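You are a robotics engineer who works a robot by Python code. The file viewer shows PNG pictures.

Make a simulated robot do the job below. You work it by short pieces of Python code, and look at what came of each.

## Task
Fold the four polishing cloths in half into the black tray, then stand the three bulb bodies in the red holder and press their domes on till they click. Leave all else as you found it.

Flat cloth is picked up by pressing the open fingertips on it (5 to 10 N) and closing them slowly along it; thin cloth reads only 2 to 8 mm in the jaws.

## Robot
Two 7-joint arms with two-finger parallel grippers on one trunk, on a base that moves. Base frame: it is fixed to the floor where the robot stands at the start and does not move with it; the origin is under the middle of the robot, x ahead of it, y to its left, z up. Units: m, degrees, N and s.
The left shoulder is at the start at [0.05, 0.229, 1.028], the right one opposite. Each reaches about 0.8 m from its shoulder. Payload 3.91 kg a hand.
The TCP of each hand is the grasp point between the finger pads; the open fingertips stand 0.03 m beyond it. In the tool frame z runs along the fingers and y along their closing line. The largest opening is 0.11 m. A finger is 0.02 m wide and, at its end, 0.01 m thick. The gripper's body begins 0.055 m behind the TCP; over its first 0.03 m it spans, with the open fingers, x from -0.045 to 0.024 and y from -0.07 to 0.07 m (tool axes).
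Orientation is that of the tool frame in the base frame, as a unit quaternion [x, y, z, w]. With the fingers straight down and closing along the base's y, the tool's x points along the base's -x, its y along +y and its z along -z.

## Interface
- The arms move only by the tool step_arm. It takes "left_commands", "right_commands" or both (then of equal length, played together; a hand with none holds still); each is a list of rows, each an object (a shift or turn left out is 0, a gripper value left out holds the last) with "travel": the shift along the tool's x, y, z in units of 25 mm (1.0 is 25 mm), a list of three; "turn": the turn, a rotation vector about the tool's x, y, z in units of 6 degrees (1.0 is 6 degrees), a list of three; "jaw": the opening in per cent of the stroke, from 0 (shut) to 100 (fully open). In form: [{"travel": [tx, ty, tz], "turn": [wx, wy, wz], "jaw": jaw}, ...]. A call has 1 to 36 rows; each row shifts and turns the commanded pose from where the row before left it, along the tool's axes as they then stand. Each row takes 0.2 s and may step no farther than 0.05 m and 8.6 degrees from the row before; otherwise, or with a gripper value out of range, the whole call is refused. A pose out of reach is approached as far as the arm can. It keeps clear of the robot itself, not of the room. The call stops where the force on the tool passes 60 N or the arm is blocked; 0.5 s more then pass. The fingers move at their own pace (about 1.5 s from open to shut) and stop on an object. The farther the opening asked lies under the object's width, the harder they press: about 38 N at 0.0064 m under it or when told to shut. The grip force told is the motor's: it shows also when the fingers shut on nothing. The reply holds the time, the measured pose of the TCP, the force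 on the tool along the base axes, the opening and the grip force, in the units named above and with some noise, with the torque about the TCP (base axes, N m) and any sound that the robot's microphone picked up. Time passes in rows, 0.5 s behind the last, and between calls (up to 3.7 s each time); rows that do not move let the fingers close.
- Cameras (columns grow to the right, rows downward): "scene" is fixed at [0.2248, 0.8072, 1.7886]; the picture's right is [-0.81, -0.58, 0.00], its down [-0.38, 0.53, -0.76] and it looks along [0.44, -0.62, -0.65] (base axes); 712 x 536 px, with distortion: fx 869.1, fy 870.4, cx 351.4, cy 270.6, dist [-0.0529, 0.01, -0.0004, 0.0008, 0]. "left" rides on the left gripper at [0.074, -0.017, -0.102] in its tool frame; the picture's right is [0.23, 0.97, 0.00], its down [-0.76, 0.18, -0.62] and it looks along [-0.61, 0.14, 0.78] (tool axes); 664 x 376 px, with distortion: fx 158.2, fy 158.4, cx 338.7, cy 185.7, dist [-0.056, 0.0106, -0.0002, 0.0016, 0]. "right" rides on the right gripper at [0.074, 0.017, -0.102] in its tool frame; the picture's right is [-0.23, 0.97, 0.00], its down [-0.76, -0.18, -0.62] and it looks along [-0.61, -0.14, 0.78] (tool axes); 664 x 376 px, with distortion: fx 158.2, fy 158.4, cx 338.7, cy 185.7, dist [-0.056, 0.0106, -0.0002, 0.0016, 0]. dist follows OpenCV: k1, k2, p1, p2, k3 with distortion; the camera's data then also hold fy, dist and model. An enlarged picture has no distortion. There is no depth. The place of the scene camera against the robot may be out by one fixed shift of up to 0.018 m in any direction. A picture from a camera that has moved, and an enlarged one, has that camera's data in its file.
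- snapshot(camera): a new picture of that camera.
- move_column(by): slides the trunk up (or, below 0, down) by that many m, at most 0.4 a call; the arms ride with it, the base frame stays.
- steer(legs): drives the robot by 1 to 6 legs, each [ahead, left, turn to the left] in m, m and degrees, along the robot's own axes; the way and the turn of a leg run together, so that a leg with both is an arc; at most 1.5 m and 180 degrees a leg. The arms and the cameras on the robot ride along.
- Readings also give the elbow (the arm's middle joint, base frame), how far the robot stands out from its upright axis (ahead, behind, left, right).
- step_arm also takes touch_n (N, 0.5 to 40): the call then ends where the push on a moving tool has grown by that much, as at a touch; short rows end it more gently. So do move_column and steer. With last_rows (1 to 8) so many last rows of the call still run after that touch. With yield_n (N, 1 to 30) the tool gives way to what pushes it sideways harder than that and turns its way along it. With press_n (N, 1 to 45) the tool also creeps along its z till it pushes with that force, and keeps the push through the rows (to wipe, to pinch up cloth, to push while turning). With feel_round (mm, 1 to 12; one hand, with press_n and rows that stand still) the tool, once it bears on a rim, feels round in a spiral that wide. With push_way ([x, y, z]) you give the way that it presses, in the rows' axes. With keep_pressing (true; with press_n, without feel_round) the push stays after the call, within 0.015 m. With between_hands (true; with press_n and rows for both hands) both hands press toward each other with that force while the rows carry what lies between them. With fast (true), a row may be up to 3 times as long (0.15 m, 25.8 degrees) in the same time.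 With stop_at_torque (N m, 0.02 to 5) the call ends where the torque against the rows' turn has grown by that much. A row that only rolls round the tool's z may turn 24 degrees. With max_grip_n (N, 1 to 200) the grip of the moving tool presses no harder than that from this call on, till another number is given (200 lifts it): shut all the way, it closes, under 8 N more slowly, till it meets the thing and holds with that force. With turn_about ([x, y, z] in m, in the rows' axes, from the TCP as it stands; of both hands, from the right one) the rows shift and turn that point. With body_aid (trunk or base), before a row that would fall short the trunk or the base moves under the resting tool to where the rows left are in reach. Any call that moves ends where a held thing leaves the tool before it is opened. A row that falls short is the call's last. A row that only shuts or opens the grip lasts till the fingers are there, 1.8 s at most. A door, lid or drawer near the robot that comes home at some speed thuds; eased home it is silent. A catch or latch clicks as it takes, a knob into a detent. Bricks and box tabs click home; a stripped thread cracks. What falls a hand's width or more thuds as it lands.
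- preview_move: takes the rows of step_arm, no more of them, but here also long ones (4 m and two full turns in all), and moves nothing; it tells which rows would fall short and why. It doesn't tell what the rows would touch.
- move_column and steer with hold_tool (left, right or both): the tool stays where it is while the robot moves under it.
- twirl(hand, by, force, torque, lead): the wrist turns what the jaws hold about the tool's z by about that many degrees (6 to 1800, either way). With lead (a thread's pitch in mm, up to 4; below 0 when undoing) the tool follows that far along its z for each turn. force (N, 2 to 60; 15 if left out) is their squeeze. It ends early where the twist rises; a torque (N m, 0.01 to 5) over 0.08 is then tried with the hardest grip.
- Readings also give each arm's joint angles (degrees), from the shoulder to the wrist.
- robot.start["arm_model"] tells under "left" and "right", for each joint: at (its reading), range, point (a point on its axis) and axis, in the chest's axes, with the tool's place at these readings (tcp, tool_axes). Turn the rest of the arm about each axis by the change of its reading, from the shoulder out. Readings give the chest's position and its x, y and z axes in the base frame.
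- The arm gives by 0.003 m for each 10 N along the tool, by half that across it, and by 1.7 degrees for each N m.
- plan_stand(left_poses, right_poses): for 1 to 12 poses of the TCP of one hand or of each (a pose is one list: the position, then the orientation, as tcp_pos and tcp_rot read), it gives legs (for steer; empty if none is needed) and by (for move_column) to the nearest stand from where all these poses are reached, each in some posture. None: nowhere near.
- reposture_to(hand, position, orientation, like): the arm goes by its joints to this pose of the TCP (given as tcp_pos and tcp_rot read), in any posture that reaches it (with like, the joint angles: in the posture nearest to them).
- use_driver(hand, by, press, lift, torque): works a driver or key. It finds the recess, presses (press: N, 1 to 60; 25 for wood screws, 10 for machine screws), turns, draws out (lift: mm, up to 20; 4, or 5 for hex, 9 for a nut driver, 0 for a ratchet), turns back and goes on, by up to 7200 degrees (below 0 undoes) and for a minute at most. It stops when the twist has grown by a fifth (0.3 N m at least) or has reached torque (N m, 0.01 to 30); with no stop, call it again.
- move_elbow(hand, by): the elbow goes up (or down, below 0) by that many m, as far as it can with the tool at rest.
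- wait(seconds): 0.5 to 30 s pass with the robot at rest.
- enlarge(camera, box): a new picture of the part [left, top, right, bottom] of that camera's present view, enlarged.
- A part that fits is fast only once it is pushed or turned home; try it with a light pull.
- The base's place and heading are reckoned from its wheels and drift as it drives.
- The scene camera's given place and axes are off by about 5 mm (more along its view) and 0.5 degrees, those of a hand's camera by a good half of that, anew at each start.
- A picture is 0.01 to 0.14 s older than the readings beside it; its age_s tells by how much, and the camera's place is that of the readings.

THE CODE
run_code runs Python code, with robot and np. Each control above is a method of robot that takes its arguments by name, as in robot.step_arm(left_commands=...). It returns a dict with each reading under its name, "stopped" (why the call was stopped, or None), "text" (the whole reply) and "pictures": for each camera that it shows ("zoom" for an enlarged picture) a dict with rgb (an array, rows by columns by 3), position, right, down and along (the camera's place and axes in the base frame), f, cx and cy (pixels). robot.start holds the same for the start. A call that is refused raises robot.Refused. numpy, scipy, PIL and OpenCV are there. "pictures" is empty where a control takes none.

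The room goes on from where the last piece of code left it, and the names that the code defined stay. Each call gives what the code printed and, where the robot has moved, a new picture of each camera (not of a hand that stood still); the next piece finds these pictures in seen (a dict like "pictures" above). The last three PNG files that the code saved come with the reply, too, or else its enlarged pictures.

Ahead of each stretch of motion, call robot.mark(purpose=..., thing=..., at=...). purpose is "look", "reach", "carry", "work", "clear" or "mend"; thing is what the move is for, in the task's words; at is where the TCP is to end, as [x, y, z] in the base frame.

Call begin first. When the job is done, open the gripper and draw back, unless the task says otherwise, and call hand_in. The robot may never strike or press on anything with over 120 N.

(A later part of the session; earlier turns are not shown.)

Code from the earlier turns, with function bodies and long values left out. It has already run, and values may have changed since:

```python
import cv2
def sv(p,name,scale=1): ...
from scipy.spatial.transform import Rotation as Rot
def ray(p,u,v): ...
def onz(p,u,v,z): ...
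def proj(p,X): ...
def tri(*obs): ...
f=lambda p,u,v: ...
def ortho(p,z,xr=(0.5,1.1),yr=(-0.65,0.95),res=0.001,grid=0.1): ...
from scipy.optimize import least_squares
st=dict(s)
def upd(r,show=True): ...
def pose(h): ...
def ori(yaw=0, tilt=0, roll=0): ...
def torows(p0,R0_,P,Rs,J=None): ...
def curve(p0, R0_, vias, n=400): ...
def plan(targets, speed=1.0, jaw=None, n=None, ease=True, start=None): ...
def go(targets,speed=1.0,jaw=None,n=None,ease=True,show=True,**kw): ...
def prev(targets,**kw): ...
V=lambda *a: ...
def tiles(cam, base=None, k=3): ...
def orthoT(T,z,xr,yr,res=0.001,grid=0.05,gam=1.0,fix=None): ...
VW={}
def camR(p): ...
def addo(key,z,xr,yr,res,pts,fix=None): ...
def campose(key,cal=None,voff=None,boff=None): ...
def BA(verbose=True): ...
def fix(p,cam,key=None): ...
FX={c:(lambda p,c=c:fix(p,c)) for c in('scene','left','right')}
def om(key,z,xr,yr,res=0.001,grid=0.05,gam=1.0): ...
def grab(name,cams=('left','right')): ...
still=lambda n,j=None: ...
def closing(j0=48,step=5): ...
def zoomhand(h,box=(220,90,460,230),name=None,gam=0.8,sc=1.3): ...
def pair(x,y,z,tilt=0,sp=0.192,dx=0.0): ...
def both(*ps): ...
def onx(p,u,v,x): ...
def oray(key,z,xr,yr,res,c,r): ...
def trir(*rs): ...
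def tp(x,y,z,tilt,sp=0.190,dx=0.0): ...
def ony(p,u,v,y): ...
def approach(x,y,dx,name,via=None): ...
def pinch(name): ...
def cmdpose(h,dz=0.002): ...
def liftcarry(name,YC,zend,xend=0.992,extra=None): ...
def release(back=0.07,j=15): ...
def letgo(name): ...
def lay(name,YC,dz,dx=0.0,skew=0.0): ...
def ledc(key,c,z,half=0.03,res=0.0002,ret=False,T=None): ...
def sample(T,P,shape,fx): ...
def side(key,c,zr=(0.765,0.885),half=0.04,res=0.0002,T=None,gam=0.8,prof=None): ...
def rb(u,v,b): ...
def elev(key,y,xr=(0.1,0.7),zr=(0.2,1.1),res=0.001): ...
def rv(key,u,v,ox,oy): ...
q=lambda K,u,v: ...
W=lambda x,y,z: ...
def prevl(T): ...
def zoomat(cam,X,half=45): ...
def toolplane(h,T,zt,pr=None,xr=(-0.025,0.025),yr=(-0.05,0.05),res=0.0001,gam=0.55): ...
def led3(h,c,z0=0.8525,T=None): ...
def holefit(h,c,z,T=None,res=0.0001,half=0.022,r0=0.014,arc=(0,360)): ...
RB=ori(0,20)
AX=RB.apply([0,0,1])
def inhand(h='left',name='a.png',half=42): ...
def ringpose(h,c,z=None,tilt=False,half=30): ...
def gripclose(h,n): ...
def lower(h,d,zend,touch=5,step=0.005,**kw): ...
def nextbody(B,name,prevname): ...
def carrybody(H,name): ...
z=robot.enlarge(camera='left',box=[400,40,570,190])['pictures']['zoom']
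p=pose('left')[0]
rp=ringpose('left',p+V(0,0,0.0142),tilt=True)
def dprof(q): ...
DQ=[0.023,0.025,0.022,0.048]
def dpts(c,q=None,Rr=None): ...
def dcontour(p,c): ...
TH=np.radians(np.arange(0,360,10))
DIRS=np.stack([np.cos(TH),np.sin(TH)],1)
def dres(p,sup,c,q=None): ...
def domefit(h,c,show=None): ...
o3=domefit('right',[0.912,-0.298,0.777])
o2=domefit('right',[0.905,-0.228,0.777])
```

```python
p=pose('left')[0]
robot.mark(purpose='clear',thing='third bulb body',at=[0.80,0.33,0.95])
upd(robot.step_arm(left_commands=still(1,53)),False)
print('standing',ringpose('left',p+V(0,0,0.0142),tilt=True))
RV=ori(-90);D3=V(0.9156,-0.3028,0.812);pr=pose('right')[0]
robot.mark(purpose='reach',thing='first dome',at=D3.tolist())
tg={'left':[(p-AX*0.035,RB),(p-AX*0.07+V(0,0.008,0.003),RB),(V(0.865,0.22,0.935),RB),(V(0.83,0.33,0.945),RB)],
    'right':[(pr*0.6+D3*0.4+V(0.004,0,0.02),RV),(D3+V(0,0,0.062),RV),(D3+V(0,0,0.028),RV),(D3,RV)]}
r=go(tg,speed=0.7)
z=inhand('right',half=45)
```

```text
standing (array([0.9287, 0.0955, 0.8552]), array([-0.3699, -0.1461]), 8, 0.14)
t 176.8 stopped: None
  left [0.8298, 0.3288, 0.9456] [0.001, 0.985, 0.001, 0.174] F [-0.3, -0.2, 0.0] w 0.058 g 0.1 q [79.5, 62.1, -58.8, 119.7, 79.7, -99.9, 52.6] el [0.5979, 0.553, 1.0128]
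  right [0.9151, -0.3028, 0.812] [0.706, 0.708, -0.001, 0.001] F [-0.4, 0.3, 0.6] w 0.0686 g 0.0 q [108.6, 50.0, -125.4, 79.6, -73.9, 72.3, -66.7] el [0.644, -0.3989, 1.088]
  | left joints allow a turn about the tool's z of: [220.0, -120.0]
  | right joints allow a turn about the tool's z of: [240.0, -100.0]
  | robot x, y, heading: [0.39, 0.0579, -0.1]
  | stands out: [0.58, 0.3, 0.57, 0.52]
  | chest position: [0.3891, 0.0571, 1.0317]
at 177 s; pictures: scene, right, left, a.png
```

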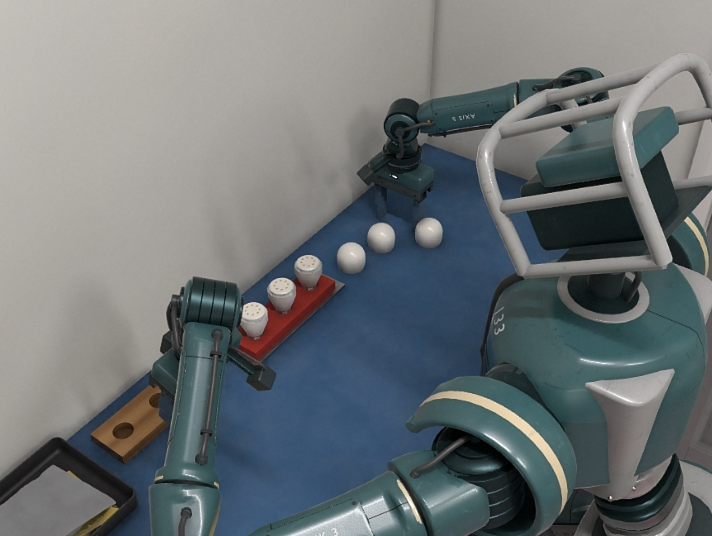

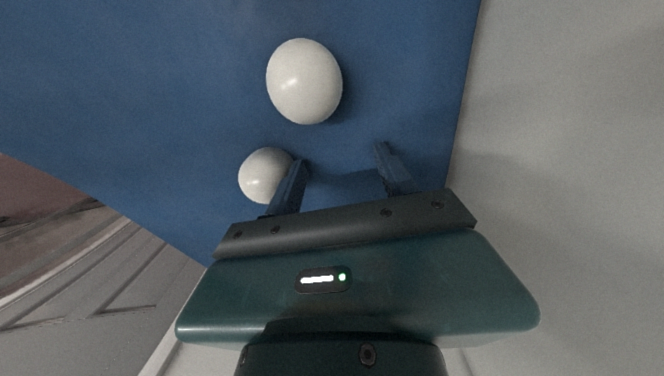

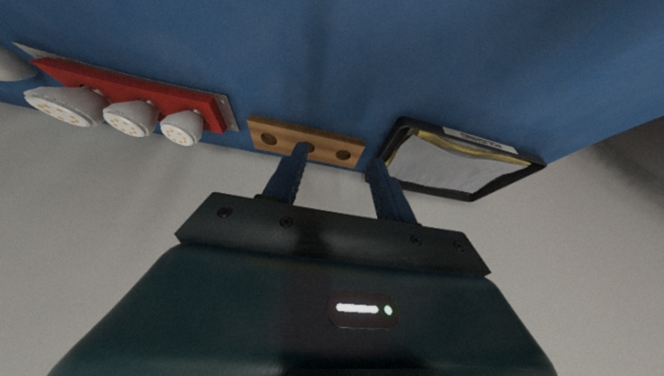

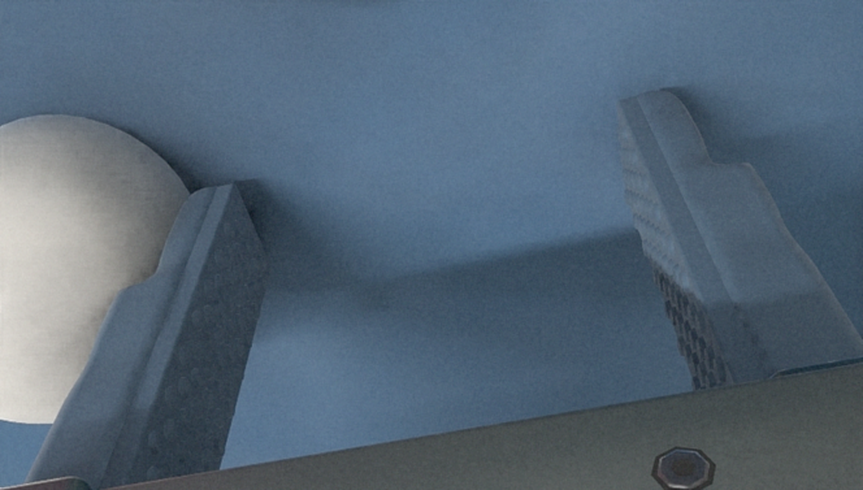

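```python
print(r['text'])
c=plan(tg,speed=0.7,start={'left':(p,Rot.from_quat([0.0,0.985,-0.001,0.175])),'right':(pr,Rot.from_quat([0.705,0.709,0.001,0.002]))})
pp,RR=pr.copy(),Rot.from_quat([0.705,0.709,0.001,0.002])
for row in c['right_commands']:
    pp=pp+RR.apply(np.array(row['travel'])*0.025);RR=RR*Rot.from_rotvec(np.radians(np.array(row['turn'])*6));print(pp,end=' ')
z=robot.enlarge(camera='scene',box=[330,170,470,285])['pictures']['zoom'];sv(z,'a.png',1.4)
sv(zoomhand('right',(200,30,420,220),gam=0.8),'b.png',1.5)
```

```text
clock: 176.8
left_tcp_pos: [0.8298, 0.3288, 0.9456]
left_tcp_rot: [0.001, 0.985, 0.001, 0.174]
left_force: [-0.3, -0.2, 0.0]
left_moment: [0.03, -0.02, 0.02]
left_width: 0.058
left_grip_force: 0.1
left_joint angles: [79.5, 62.1, -58.8, 119.7, 79.7, -99.9, 52.6]
left_elbow: [0.5979, 0.553, 1.0128]
right_tcp_pos: [0.9151, -0.3028, 0.812]
right_tcp_rot: [0.706, 0.708, -0.001, 0.001]
right_force: [-0.4, 0.3, 0.6]
right_moment: [-0.04, -0.05, 0.0]
right_width: 0.0686
right_grip_force: 0.0
right_joint angles: [108.6, 50.0, -125.4, 79.6, -73.9, 72.3, -66.7]
right_elbow: [0.644, -0.3989, 1.088]
left joints allow a turn about the tool's z of: [220.0, -120.0]
right joints allow a turn about the tool's z of: [240.0, -100.0]
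trunk travel left (down, up): [-0.252, 0.251]
robot x, y, heading: [0.39, 0.0579, -0.1]
stands out: [0.58, 0.3, 0.57, 0.52]
chest position: [0.3891, 0.0571, 1.0317]
chest axes: [[1.0, 0.0009, 0.0], [-0.0009, 1.0, 0.0], [0.0, 0.0, 1.0]]
[ 0.8899 -0.3009  0.9217] [ 0.8992 -0.3014  0.906 ] [ 0.9111 -0.3024  0.8855] [ 0.9156 -0.3028  0.8708] [ 0.9156 -0.3028  0.8621] [ 0.9156 -0.3028  0.8553] [ 0.9156 -0.3028  0.8495] [ 0.9156 -0.3028  0.8439] [ 0.9156 -0.3028  0.8377] [ 0.9156 -0.3028  0.8313] [ 0.9156 -0.3028  0.8251] [ 0.9156 -0.3028  0.8191] [ 0.9156 -0.3028  0.8143] [ 0.9156 -0.3028  0.812 ]
at 177 s; pictures: a.png, b.png
```

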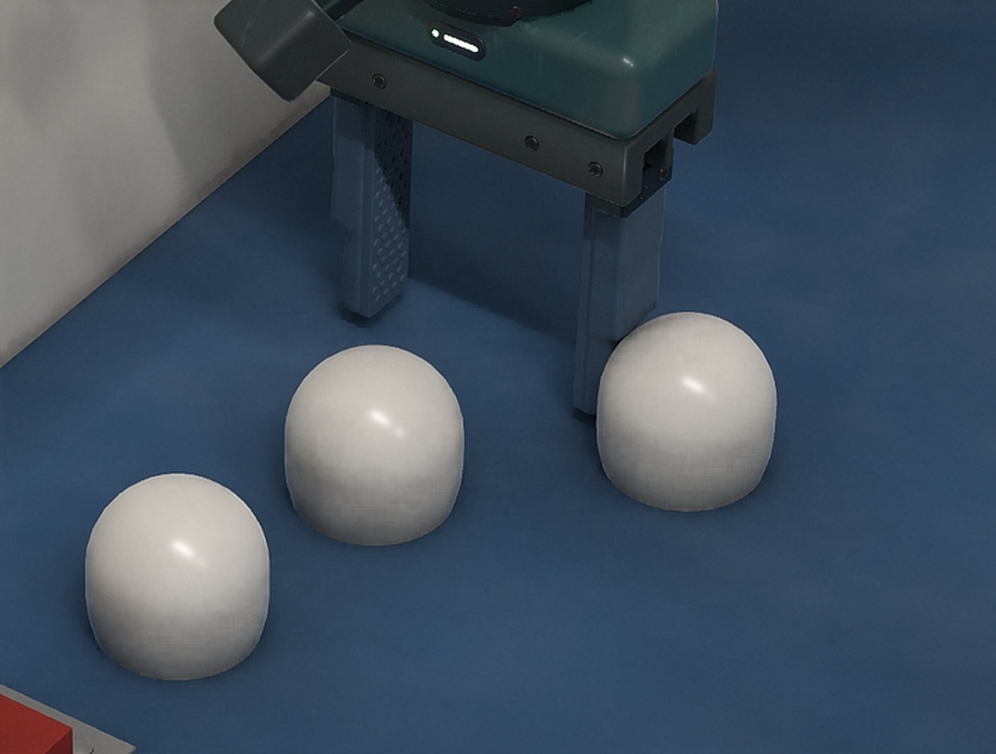

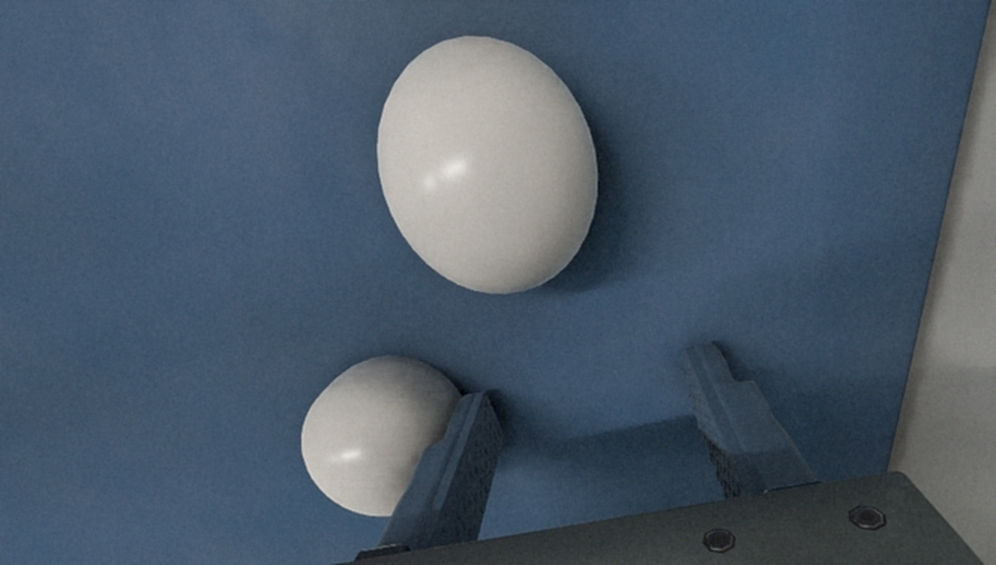

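```python
def domefit(h,c,skip=None):
    p=FX[h](zoomat(h,V(*c)+V(0,0,0.024),48 if h!='scene' else 36));sup=(dcontour(p,c)@DIRS.T).max(0)+0.5
    k=np.ones(len(TH),bool) if skip is None else ~skip(np.degrees(TH))
    f=least_squares(lambda x:dres(p,sup,[x[0],x[1],c[2]])[k],c[:2],loss='cauchy',f_scale=2,x_scale=0.001)
    im=p['rgb'].copy();cv2.polylines(im,[cv2.convexHull(proj(p,dpts([*f.x,c[2]])).astype(np.float32)).astype(int)],True,(255,0,0),1)
    print(h,'dome',f.x,round(float(np.median(np.abs(f.fun))),2));return f.x,im,(p,sup)
o3=domefit('right',[0.850,-0.292,0.777],skip=lambda a:(a<80)|(a>310));o2=domefit('right',[0.909,-0.235,0.777])
s3=domefit('scene',[0.852,-0.29,0.777],skip=lambda a:(a>170)&(a<290));s2=domefit('scene',[0.910,-0.228,0.777]);s1=domefit('scene',[0.921,-0.150,0.777])
sv(np.hstack([o3[1],o2[1]]),'a.png');sv(np.hstack([s3[1],s2[1],s1[1]]),'b.png',0.7)
```

```text
right dome [ 0.8477 -0.2959] 0.9
right dome [ 0.908  -0.2344] 2.95
scene dome [ 0.8478 -0.2942] 1.39
scene dome [ 0.9104 -0.2316] 1.66
scene dome [ 0.9219 -0.1531] 1.62
at 177 s; pictures: a.png, b.png
```

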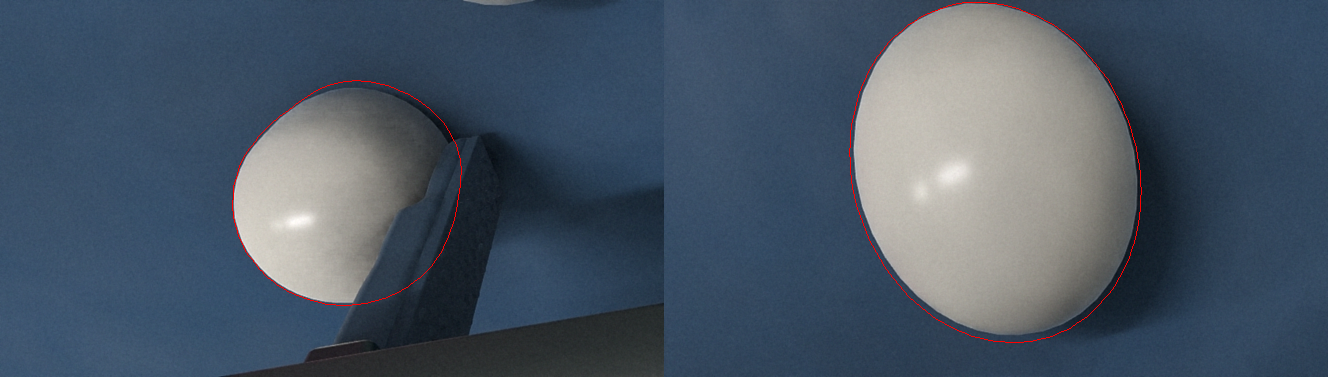

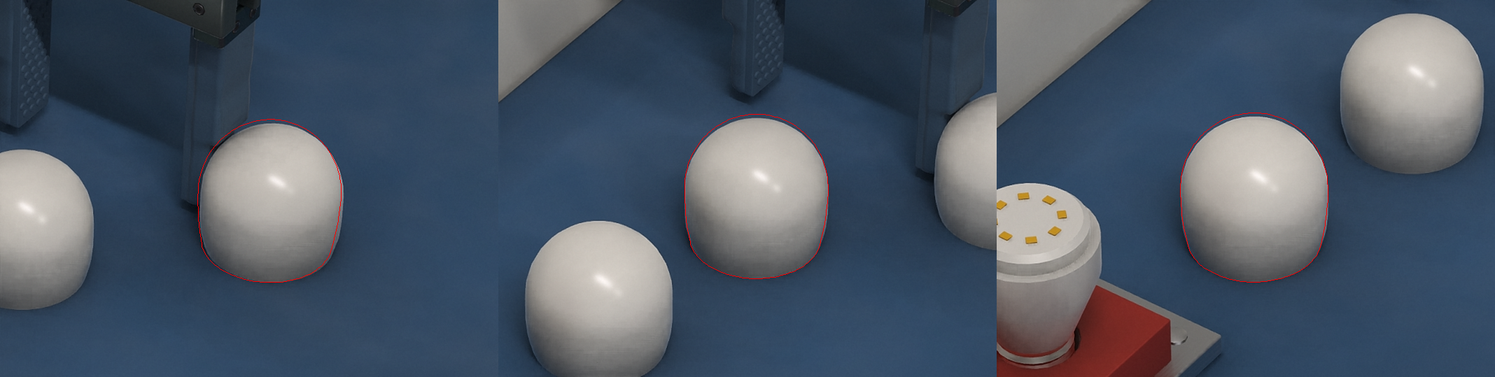

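```python
S_=[(s1[2],[0.9219,-0.1531]),(s2[2],[0.9104,-0.2316]),(o2[2],[0.908,-0.2344])]
# add stored low views of domes on the table
def best_tile(key,X):
    T=[FX[key[1]](t) for t in VW[key]['T']];m=[min(*proj(t,X),*(V(664,377)-proj(t,X))) for t in T];return T[int(np.argmax(m))]
for key,c in[(('s2','right'),[0.908,-0.233,0.777]),(('s2','right'),[0.915,-0.30,0.777]),(('s19','right'),[0.9156,-0.3025,0.777])]:
    t=best_tile(key,V(*c)+V(0,0,0.024));S_.append(((t,(dcontour(t,c)@DIRS.T).max(0)+0.5),c[:2]))
def rr(x):
    out=[]
    for i,((t,sup),c) in enumerate(S_):
        D_=np.linalg.norm(t['position']-V(*c,0.8));out.append(dres(t,sup,[x[4+2*i],x[5+2*i],0.777],x[:4])*D_/t['f']/0.0003)
    return np.concatenate(out)
f=least_squares(rr,np.r_[DQ,np.ravel([c for _,c in S_])],loss='cauchy',x_scale=0.001);print(f.x,np.median(np.abs(f.fun.reshape(len(S_),-1)),axis=1))
DQ=list(f.x[:4])
o3=domefit('right',[0.8477,-0.2959,0.777],skip=lambda a:(a<80)|(a>310));o2=domefit('right',[0.909,-0.235,0.777])
s3=domefit('scene',[0.8478,-0.2942,0.777],skip=lambda a:(a>150)&(a<270));s2=domefit('scene',[0.910,-0.231,0.777]);s1=domefit('scene',[0.921,-0.153,0.777])
sv(np.hstack([o3[1],o2[1]]),'a.png')
```

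```text
Traceback (most recent call last):
  File "code77", line 13, in <module>
    f=least_squares(rr,np.r_[DQ,np.ravel([c for _,c in S_])],loss='cauchy',x_scale=0.001);print(f.x,np.median(np.abs(f.fun.reshape(len(S_),-1)),axis=1))
  File "code77", line 11, in rr
    D_=np.linalg.norm(t['position']-V(*c,0.8));out.append(dres(t,sup,[x[4+2*i],x[5+2*i],0.777],x[:4])*D_/t['f']/0.0003)
                                                          ~~~~^^^^^^^^^^^^^^^^^^^^^^^^^^^^^^^^^^^^^^^
  File "code73", line 20, in dres
    def dres(p,sup,c,q=None): return (proj(p,dpts(c,q))@DIRS.T).max(0)-sup
                                             ~~~~^^^^^
  File "code73", line 11, in dpts
    rr,hh=dprof(q or DQ);a=np.linspace(0,2*np.pi,120,endpoint=False)
                ^^^^^^^
ValueError: The truth value of an array with more than one element is ambiguous. Use a.any() or a.all()
at 177 s; pictures: none, as the robot has not moved
```

```python
def rr_(x):
    out=[]
    for i,((t,sup),c) in enumerate(S_):
        D_=np.linalg.norm(t['position']-V(*c,0.8));out.append(dres(t,sup,[x[4+2*i],x[5+2*i],0.777],list(x[:4]))*D_/t['f']/0.0003)
    return np.concatenate(out)
f=least_squares(rr_,np.r_[DQ,np.ravel([c for _,c in S_])],loss='cauchy',x_scale=0.001);print(f.x,np.median(np.abs(f.fun.reshape(len(S_),-1)),axis=1))
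DQ=list(f.x[:4])
o3=domefit('right',[0.8477,-0.2959,0.777],skip=lambda a:(a<80)|(a>310));o2=domefit('right',[0.909,-0.235,0.777])
s3=domefit('scene',[0.8478,-0.2942,0.777],skip=lambda a:(a>150)&(a<270));s2=domefit('scene',[0.910,-0.231,0.777]);s1=domefit('scene',[0.921,-0.153,0.777])
sv(np.hstack([o3[1],o2[1]]),'a.png')
```

```text
[ 0.0226  0.0252  0.0209  0.0468  0.9219 -0.1531  0.9104 -0.2316  0.9078 -0.2344  0.9084 -0.232   0.9155 -0.3001  0.9157 -0.3026] [0.2454 0.2735 1.9403 0.5182 0.5377 0.5768]
right dome [ 0.8467 -0.2966] 0.65
right dome [ 0.9077 -0.2344] 2.69
scene dome [ 0.8471 -0.2946] 0.31
scene dome [ 0.9104 -0.2316] 0.42
scene dome [ 0.9218 -0.1531] 0.35
at 177 s; pictures: a.png
```

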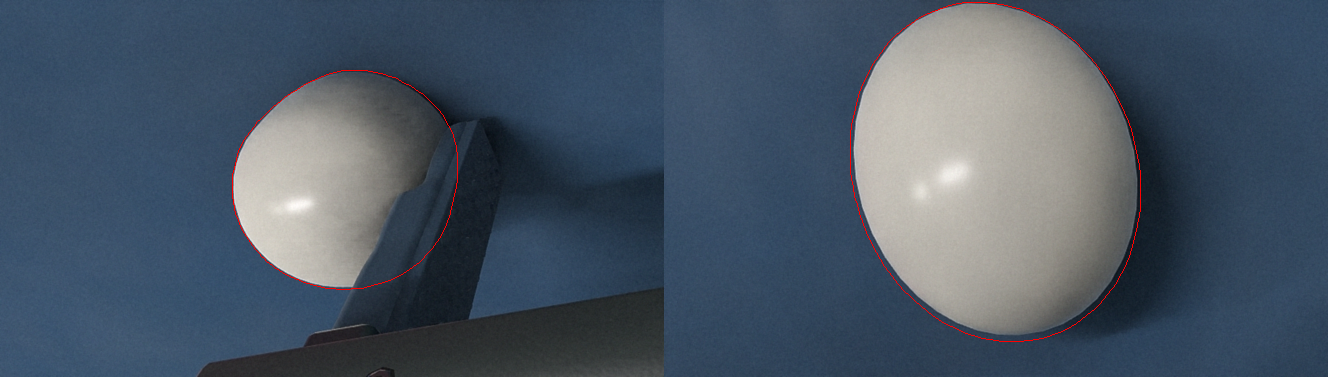

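```python
D3=V(0.8465,-0.297,0.812);p=pose('right')[0]
robot.mark(purpose='mend',thing='first dome',at=D3.tolist())
r=go({'right':[(p+V(0.003,0,0.02),RV),(p+V(0.001,0,0.052),RV),(V(0.875,-0.299,0.874),RV),(D3+V(0,0,0.055),RV)]},speed=0.6)
o3=domefit('right',[0.8465,-0.297,0.777]);sv(o3[1],'a.png')
```

```text
t 178.9 stopped: None
  left [0.8299, 0.3287, 0.9454] [0.001, 0.985, 0.001, 0.174] F [-0.3, 0.1, -0.1] w 0.058 g 0.1 q [79.3, 62.1, -59.0, 119.7, 79.5, -99.8, 52.7] el [0.5979, 0.553, 1.0128]
  right [0.847, -0.2963, 0.8668] [0.707, 0.707, 0.001, 0.001] F [-0.3, 0.5, 0.8] w 0.0686 g 0.1 q [117.9, 62.4, -122.0, 99.0, -78.7, 81.3, -57.7] el [0.5849, -0.4379, 1.0982]
  | right joints allow a turn about the tool's z of: [230.0, -110.0]
  | robot x, y, heading: [0.39, 0.0579, -0.1]
  | stands out: [0.52, 0.3, 0.57, 0.56]
  | chest position: [0.3891, 0.0572, 1.0329]
right dome [ 0.8459 -0.2964] 0.63
at 179 s; pictures: scene, right, a.png
```

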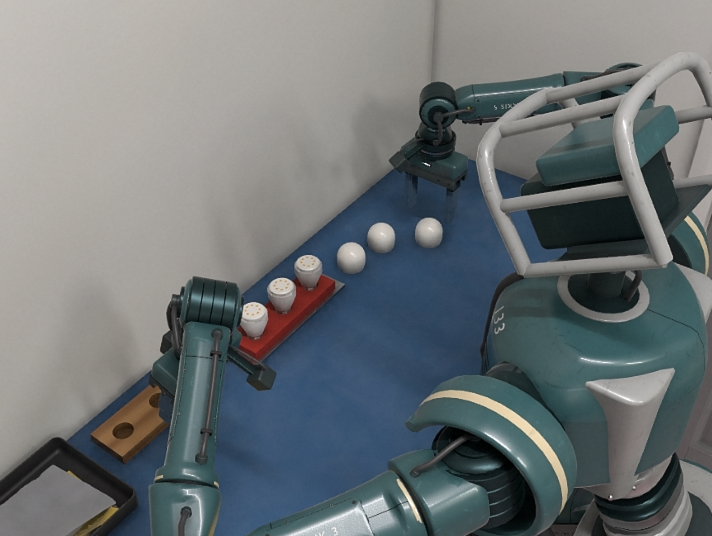

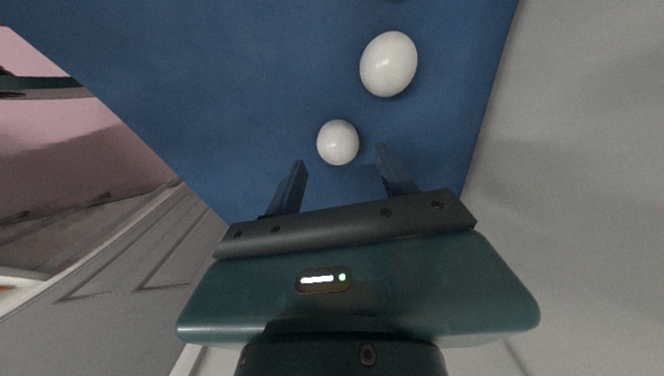

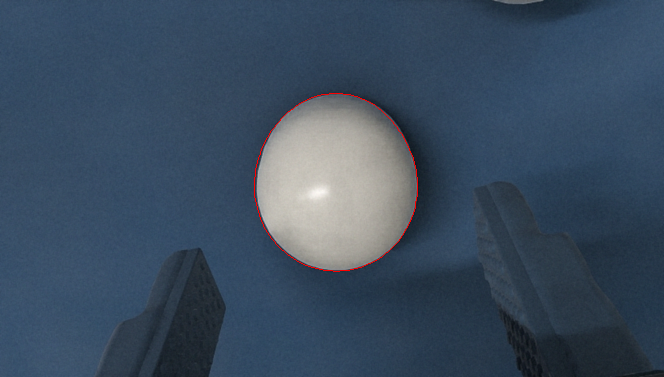

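```python
D3=V(0.8460,-0.2970,0.812)
robot.mark(purpose='reach',thing='first dome',at=D3.tolist())
r=go({'right':[(D3+V(0,0,0.035),RV),(D3,RV)]},speed=0.45)
def domefit3(h,c,skip=None,half=40):
    p=FX[h](zoomat(h,V(*c)+V(0,0,0.024),half));sup=(dcontour(p,c)@DIRS.T).max(0)+0.5
    k=np.ones(len(TH),bool) if skip is None else ~skip(np.degrees(TH))
    g=least_squares(lambda x:dres(p,sup,x)[k],c,loss='cauchy',f_scale=2,x_scale=0.001)
    im=p['rgb'].copy();cv2.polylines(im,[cv2.convexHull(proj(p,dpts(g.x)).astype(np.float32)).astype(int)],True,(255,0,0),1)
    print(h,'dome3',g.x,round(float(np.median(np.abs(g.fun))),2),'rel TCP',g.x-pose(h)[0]);return g.x,im,(p,sup)
o=domefit3('right',[0.846,-0.297,0.777]);sv(o[1],'a.png',1.3)
```

```text
t 180.3 stopped: None
  left [0.8299, 0.3287, 0.9455] [0.001, 0.985, 0.001, 0.174] F [0.0, 0.1, 0.0] w 0.058 g 0.0 q [79.3, 62.1, -59.0, 119.7, 79.5, -99.8, 52.7] el [0.5979, 0.553, 1.0128]
  right [0.8455, -0.2968, 0.8124] [0.706, 0.708, 0.0, 0.0] F [-0.4, 0.5, 0.5] w 0.0686 g 0.1 q [111.3, 62.3, -123.4, 99.2, -82.4, 74.4, -57.1] el [0.592, -0.438, 1.08]
  | right joints allow a turn about the tool's z of: [230.0, -110.0]
  | robot x, y, heading: [0.39, 0.0579, -0.1]
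  | stands out: [0.51, 0.3, 0.57, 0.56]
  | chest position: [0.3891, 0.0572, 1.0329]
right dome3 [ 0.8446 -0.297   0.7744] 0.83 rel TCP [-0.0009 -0.0002 -0.038 ]
at 180 s; pictures: scene, right, a.png
```

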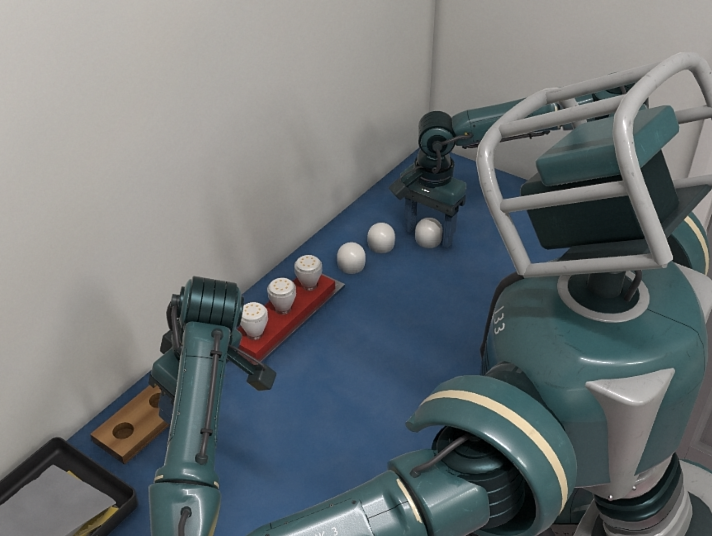

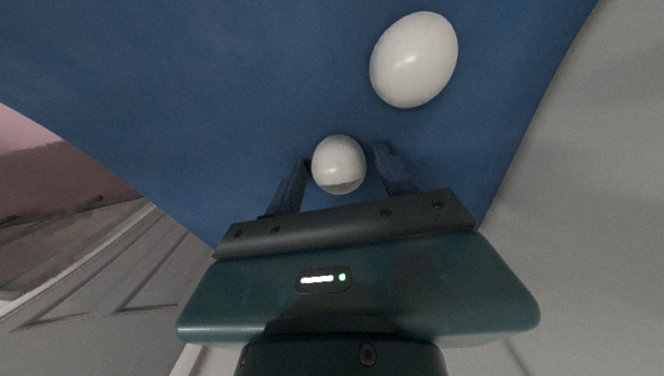

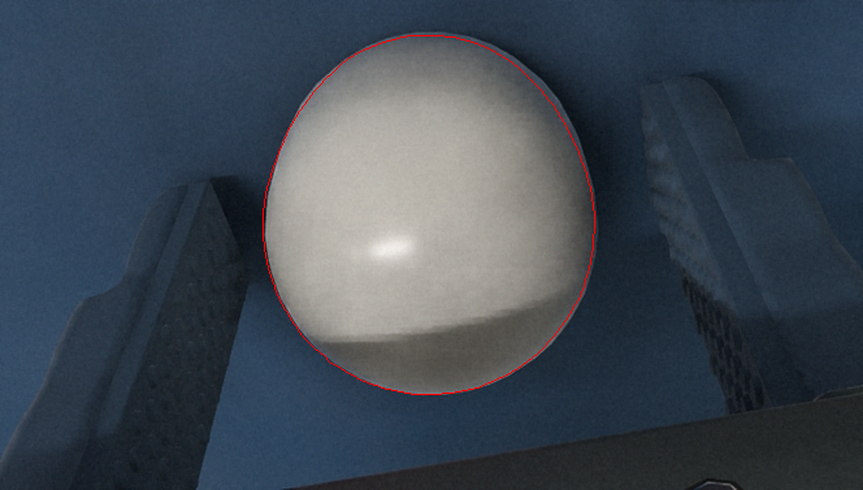

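```python
r=gripclose('right',15);assert 0.044<st['right_width']<0.054
def carrydome(H,name):
    p,R=pose('right');e=V(H[0],H[1],0.903)
    robot.mark(purpose='carry',thing=name,at=[H[0],H[1],0.883])
    r=go({'right':[(p+V(0,0,0.035),R),(V(p[0]+0.1*(e[0]-p[0]),p[1]+0.025,0.898),R),(V(0.5*(p[0]+e[0]),0.5*(p[1]+e[1]),0.922),R),(e+V(-0.002,-0.022,0.007),R),(e,R)]},speed=0.65)
    return r
o=domefit3('right',[0.8455,-0.297,0.775],skip=lambda a:(np.abs(a-180)<35)|(a<35)|(a>325))
REL=o[0]-pose('right')[0]
r=carrydome((0.9295,0.094),'first dome')
def views(H):
    p=pose('right')[0];X=V(H[0],H[1],0.858)
    zr=zoomat('right',V(p[0],p[1],p[2]-0.035),45);zl=zoomat('left',X,32);zs=zoomat('scene',X,45)
    g=lambda z,k=0.75:(255*(z['rgb']/255.)**k).astype(np.uint8)
    sv(g(zr),'a.png',1.4);sv(np.ascontiguousarray(g(zl)[::-1,::-1]),'b.png',1.4);sv(g(zs,1),'c.png',1.2);return zr,zl,zs
zr,zl,zs=views((0.9288,0.0955))
```

```text
t 182.1 stopped: None
  left [0.8299, 0.3287, 0.9455] [0.001, 0.985, 0.001, 0.174] F [-0.4, 0.1, -0.4] w 0.058 g 0.0 q [79.3, 62.1, -59.0, 119.7, 79.5, -99.8, 52.7] el [0.5979, 0.553, 1.0128]
  right [0.8455, -0.2968, 0.8123] [0.708, 0.706, 0.0, 0.0] F [-0.6, 0.3, 0.4] w 0.0473 g 14.1 q [111.2, 62.3, -123.3, 99.1, -82.4, 74.4, -56.8] el [0.592, -0.438, 1.08]
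  | right joints allow a turn about the tool's z of: [230.0, -110.0]
  | robot x, y, heading: [0.39, 0.0579, -0.1]
  | stands out: [0.51, 0.3, 0.57, 0.56]
  | chest position: [0.389, 0.0572, 1.0329]
right dome3 [ 0.8445 -0.2975  0.7736] 1.24 rel TCP [-0.001  -0.0007 -0.0387]
t 186.7 stopped: None
  left [0.8298, 0.3289, 0.9461] [0.001, 0.985, 0.001, 0.174] F [-0.3, 0.1, -0.1] w 0.058 g 0.1 q [79.6, 62.0, -58.8, 119.6, 79.7, -100.1, 52.7] el [0.5981, 0.552, 1.013]
  right [0.9302, 0.0938, 0.9041] [0.707, 0.707, 0.001, 0.001] F [-0.2, 0.1, 0.1] w 0.0472 g 13.8 q [106.7, -3.1, -108.7, 54.2, -65.1, 84.6, -36.7] el [0.737, -0.1359, 1.1141]
  | right joints allow a turn about the tool's z of: [220.0, -130.0]
  | robot x, y, heading: [0.39, 0.0579, -0.1]
  | stands out: [0.6, 0.3, 0.57, 0.3]
  | chest position: [0.3891, 0.0576, 1.0314]
at 187 s; pictures: scene, right, a.png, b.png, c.png
```

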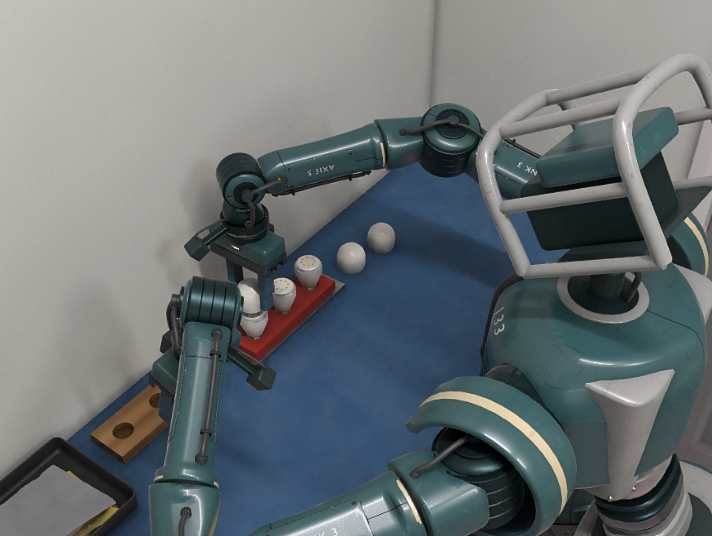

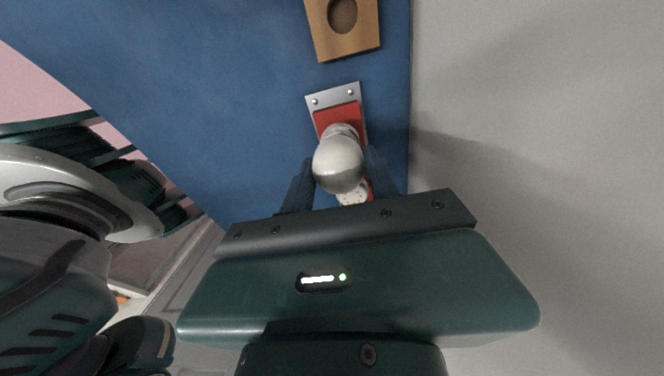

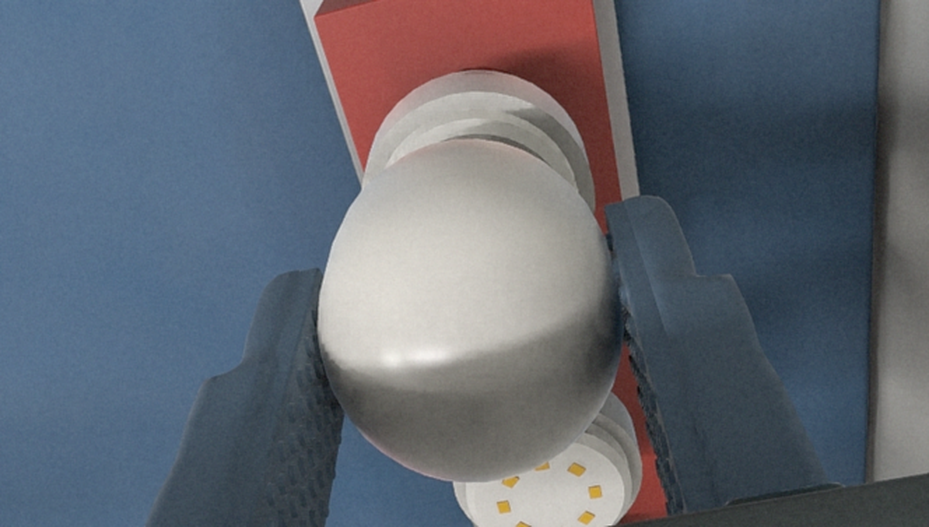

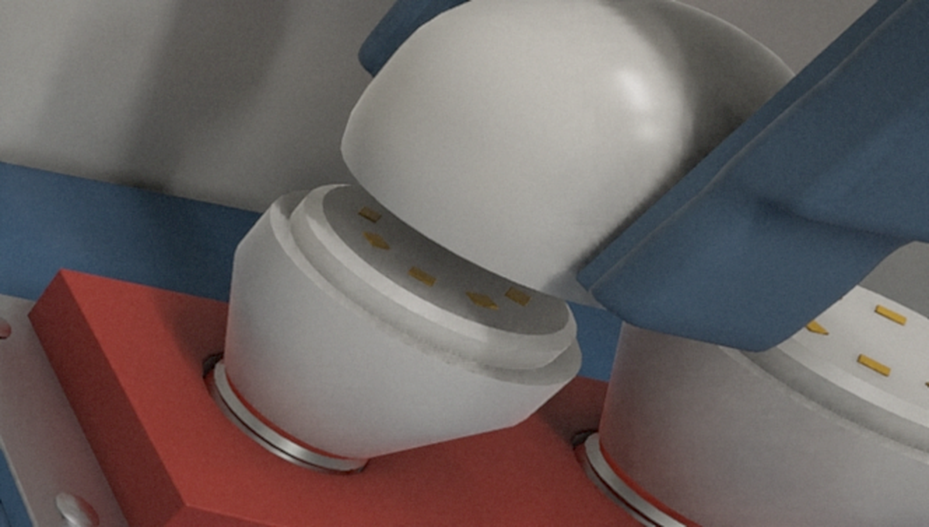

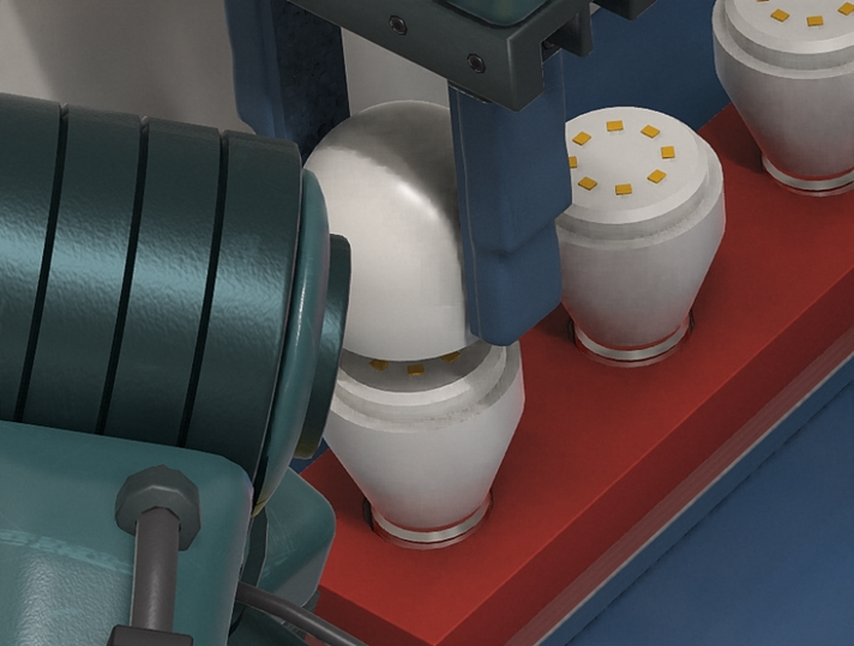

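```python
def sides(H,name='a.png',zr_=(0.815,0.925)):
    ims=[];U=[]
    for h,half in(('right',48),('left',50),('scene',45)):
        T=[zoomat(h,V(H[0],H[1],0.868),half)];o=FX[h](T[0])['position'];d=V(H[0]-o[0],H[1]-o[1]);d/=np.linalg.norm(d);U.append(V(d[1],-d[0]))
        ims.append(side((None,h),H,zr=zr_ if h!='right' else (0.79,0.90),half=0.036,res=0.00015,T=T,gam=0.75))
    m=min(i.shape[0] for i in ims);sv(np.hstack([i[:m] for i in ims]),name);print('lateral axes',U,'width',ims[0].shape[1]);return ims,U
print(ringpose('right',V(0.9288,0.0237,0.8552)) if False else '')
ims,U=sides((0.9288,0.0955))
```

```text
(None, 'right') elev 67.3 dist 0.077
(None, 'left') elev 32.2 dist 0.293
(None, 'scene') elev 43.3 dist 1.005
lateral axes [array([-0.9749,  0.2226]), array([-0.7358, -0.6773]), array([-0.7161, -0.698 ])] width 480
at 187 s; pictures: a.png
```

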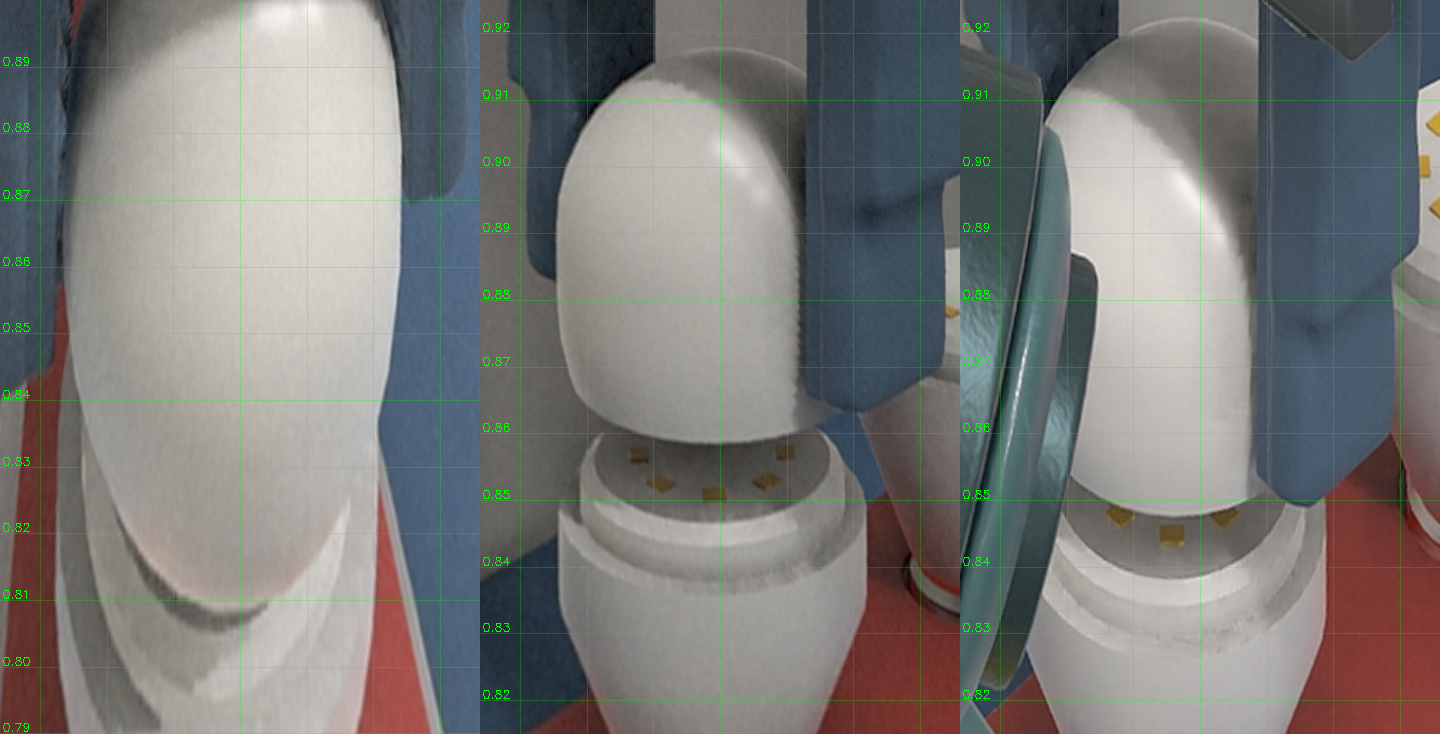

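```python
robot.mark(purpose='carry',thing='first dome',at=[0.9325,0.0936,0.884])
r=lower('right',(0.0023,-0.0002),0.880,touch=3,step=0.003)
ims,U=sides((0.9288,0.0955))
```

```text
t 189.0 stopped: stopped in row 9 (right hand): the force on the tool changed by as much as was asked; the commanded pose now lies on the row's line, as far along as the tool got
  left [0.8298, 0.3289, 0.9461] [0.001, 0.985, 0.001, 0.174] F [-0.2, 0.1, -0.1] w 0.058 g 0.0 q [79.6, 62.1, -58.8, 119.6, 79.7, -100.0, 52.7] el [0.5981, 0.552, 1.013]
  right [0.9327, 0.0928, 0.8845] [0.706, 0.708, 0.001, 0.0] F [-0.4, 0.6, 0.9] w 0.0472 g 14.4 q [105.4, -3.3, -110.9, 54.3, -64.6, 82.1, -37.0] el [0.7391, -0.1352, 1.107]
  | right joints allow a turn about the tool's z of: [220.0, -130.0]
  | robot x, y, heading: [0.39, 0.0579, -0.1]
  | stands out: [0.6, 0.3, 0.57, 0.3]
  | chest position: [0.3891, 0.0574, 1.0317]
  | stopped in row 9 (right hand): the force on the tool changed by as much as was asked; the commanded pose now lies on the row's line, as far along as the tool got
(None, 'right') elev 64.9 dist 0.076
(None, 'left') elev 32.2 dist 0.293
(None, 'scene') elev 43.3 dist 1.005
lateral axes [array([-0.9666,  0.2561]), array([-0.7358, -0.6773]), array([-0.7161, -0.698 ])] width 480
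at 189 s; pictures: scene, right, a.png
```

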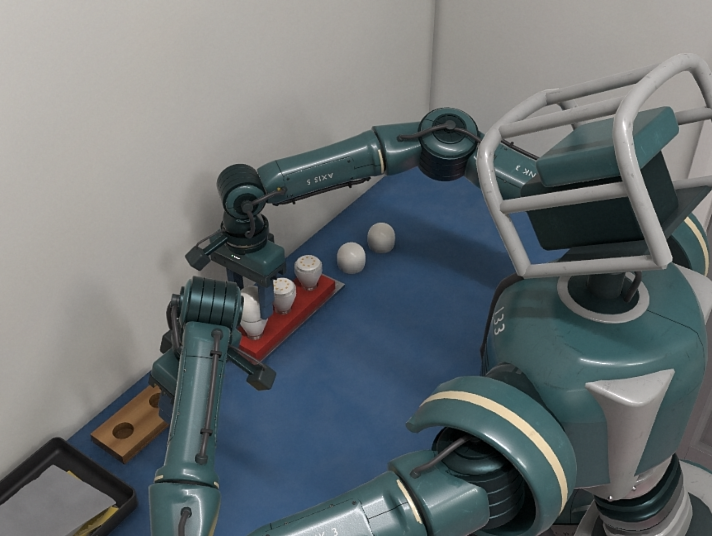

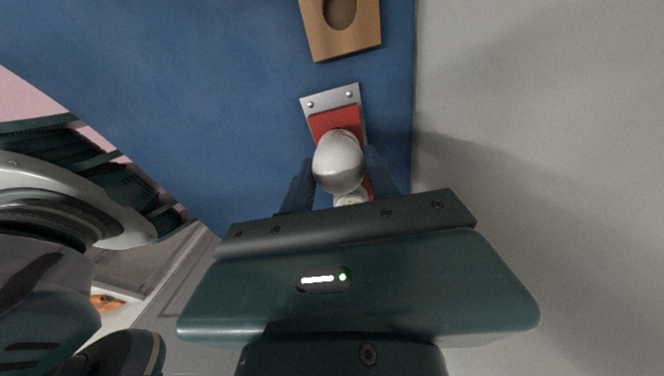

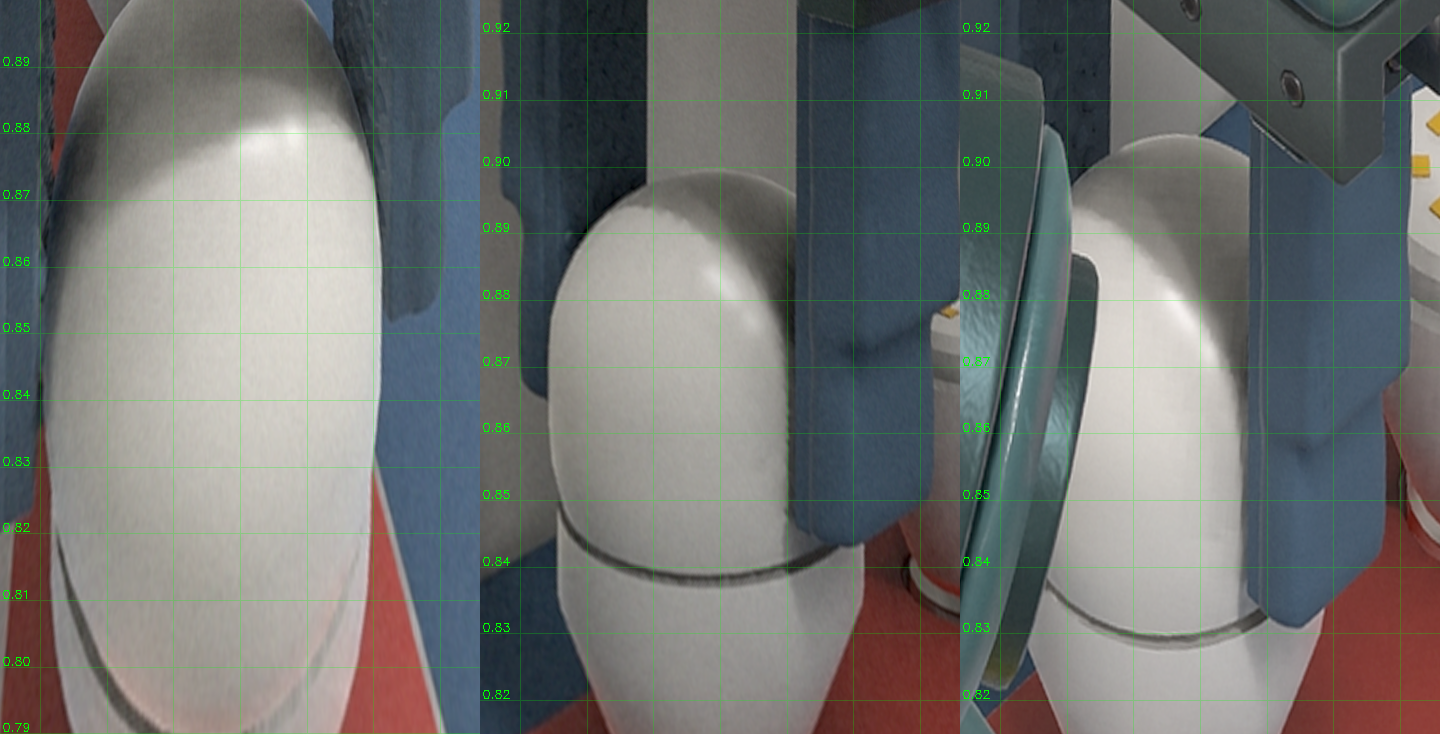

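```python
robot.mark(purpose='work',thing='first dome',at=[0.9327,0.093,0.8825])
rows=[dict(travel=[0,0,0.001/0.025],turn=[0,0,0]) for _ in range(13)]
r=upd(robot.step_arm(right_commands=rows,touch_n=28))
ims,U=sides((0.9288,0.0955))
```

```text
t 191.8 stopped: None
  left [0.8284, 0.329, 0.9468] [0.0, 0.985, 0.002, 0.175] F [0.0, 0.0, -0.3] w 0.058 g 0.0 q [79.5, 62.1, -58.9, 119.6, 79.6, -100.0, 52.7] el [0.5981, 0.552, 1.013]
  right [0.9324, 0.0935, 0.8827] [0.707, 0.707, 0.004, 0.001] F [-2.6, 0.0, 20.2] w 0.0473 g 14.6 q [105.1, -3.3, -110.9, 54.2, -64.9, 81.6, -37.0] el [0.7389, -0.135, 1.1049]
  | right joints allow a turn about the tool's z of: [220.0, -130.0]
  | robot x, y, heading: [0.39, 0.0579, -0.1]
  | stands out: [0.6, 0.3, 0.57, 0.3]
  | chest position: [0.3876, 0.0573, 1.0318]
(None, 'right') elev 64.8 dist 0.076
(None, 'left') elev 32.2 dist 0.294
(None, 'scene') elev 43.3 dist 1.005
lateral axes [array([-0.9687,  0.2482]), array([-0.7331, -0.6802]), array([-0.7161, -0.698 ])] width 480
at 192 s; pictures: scene, a.png
```

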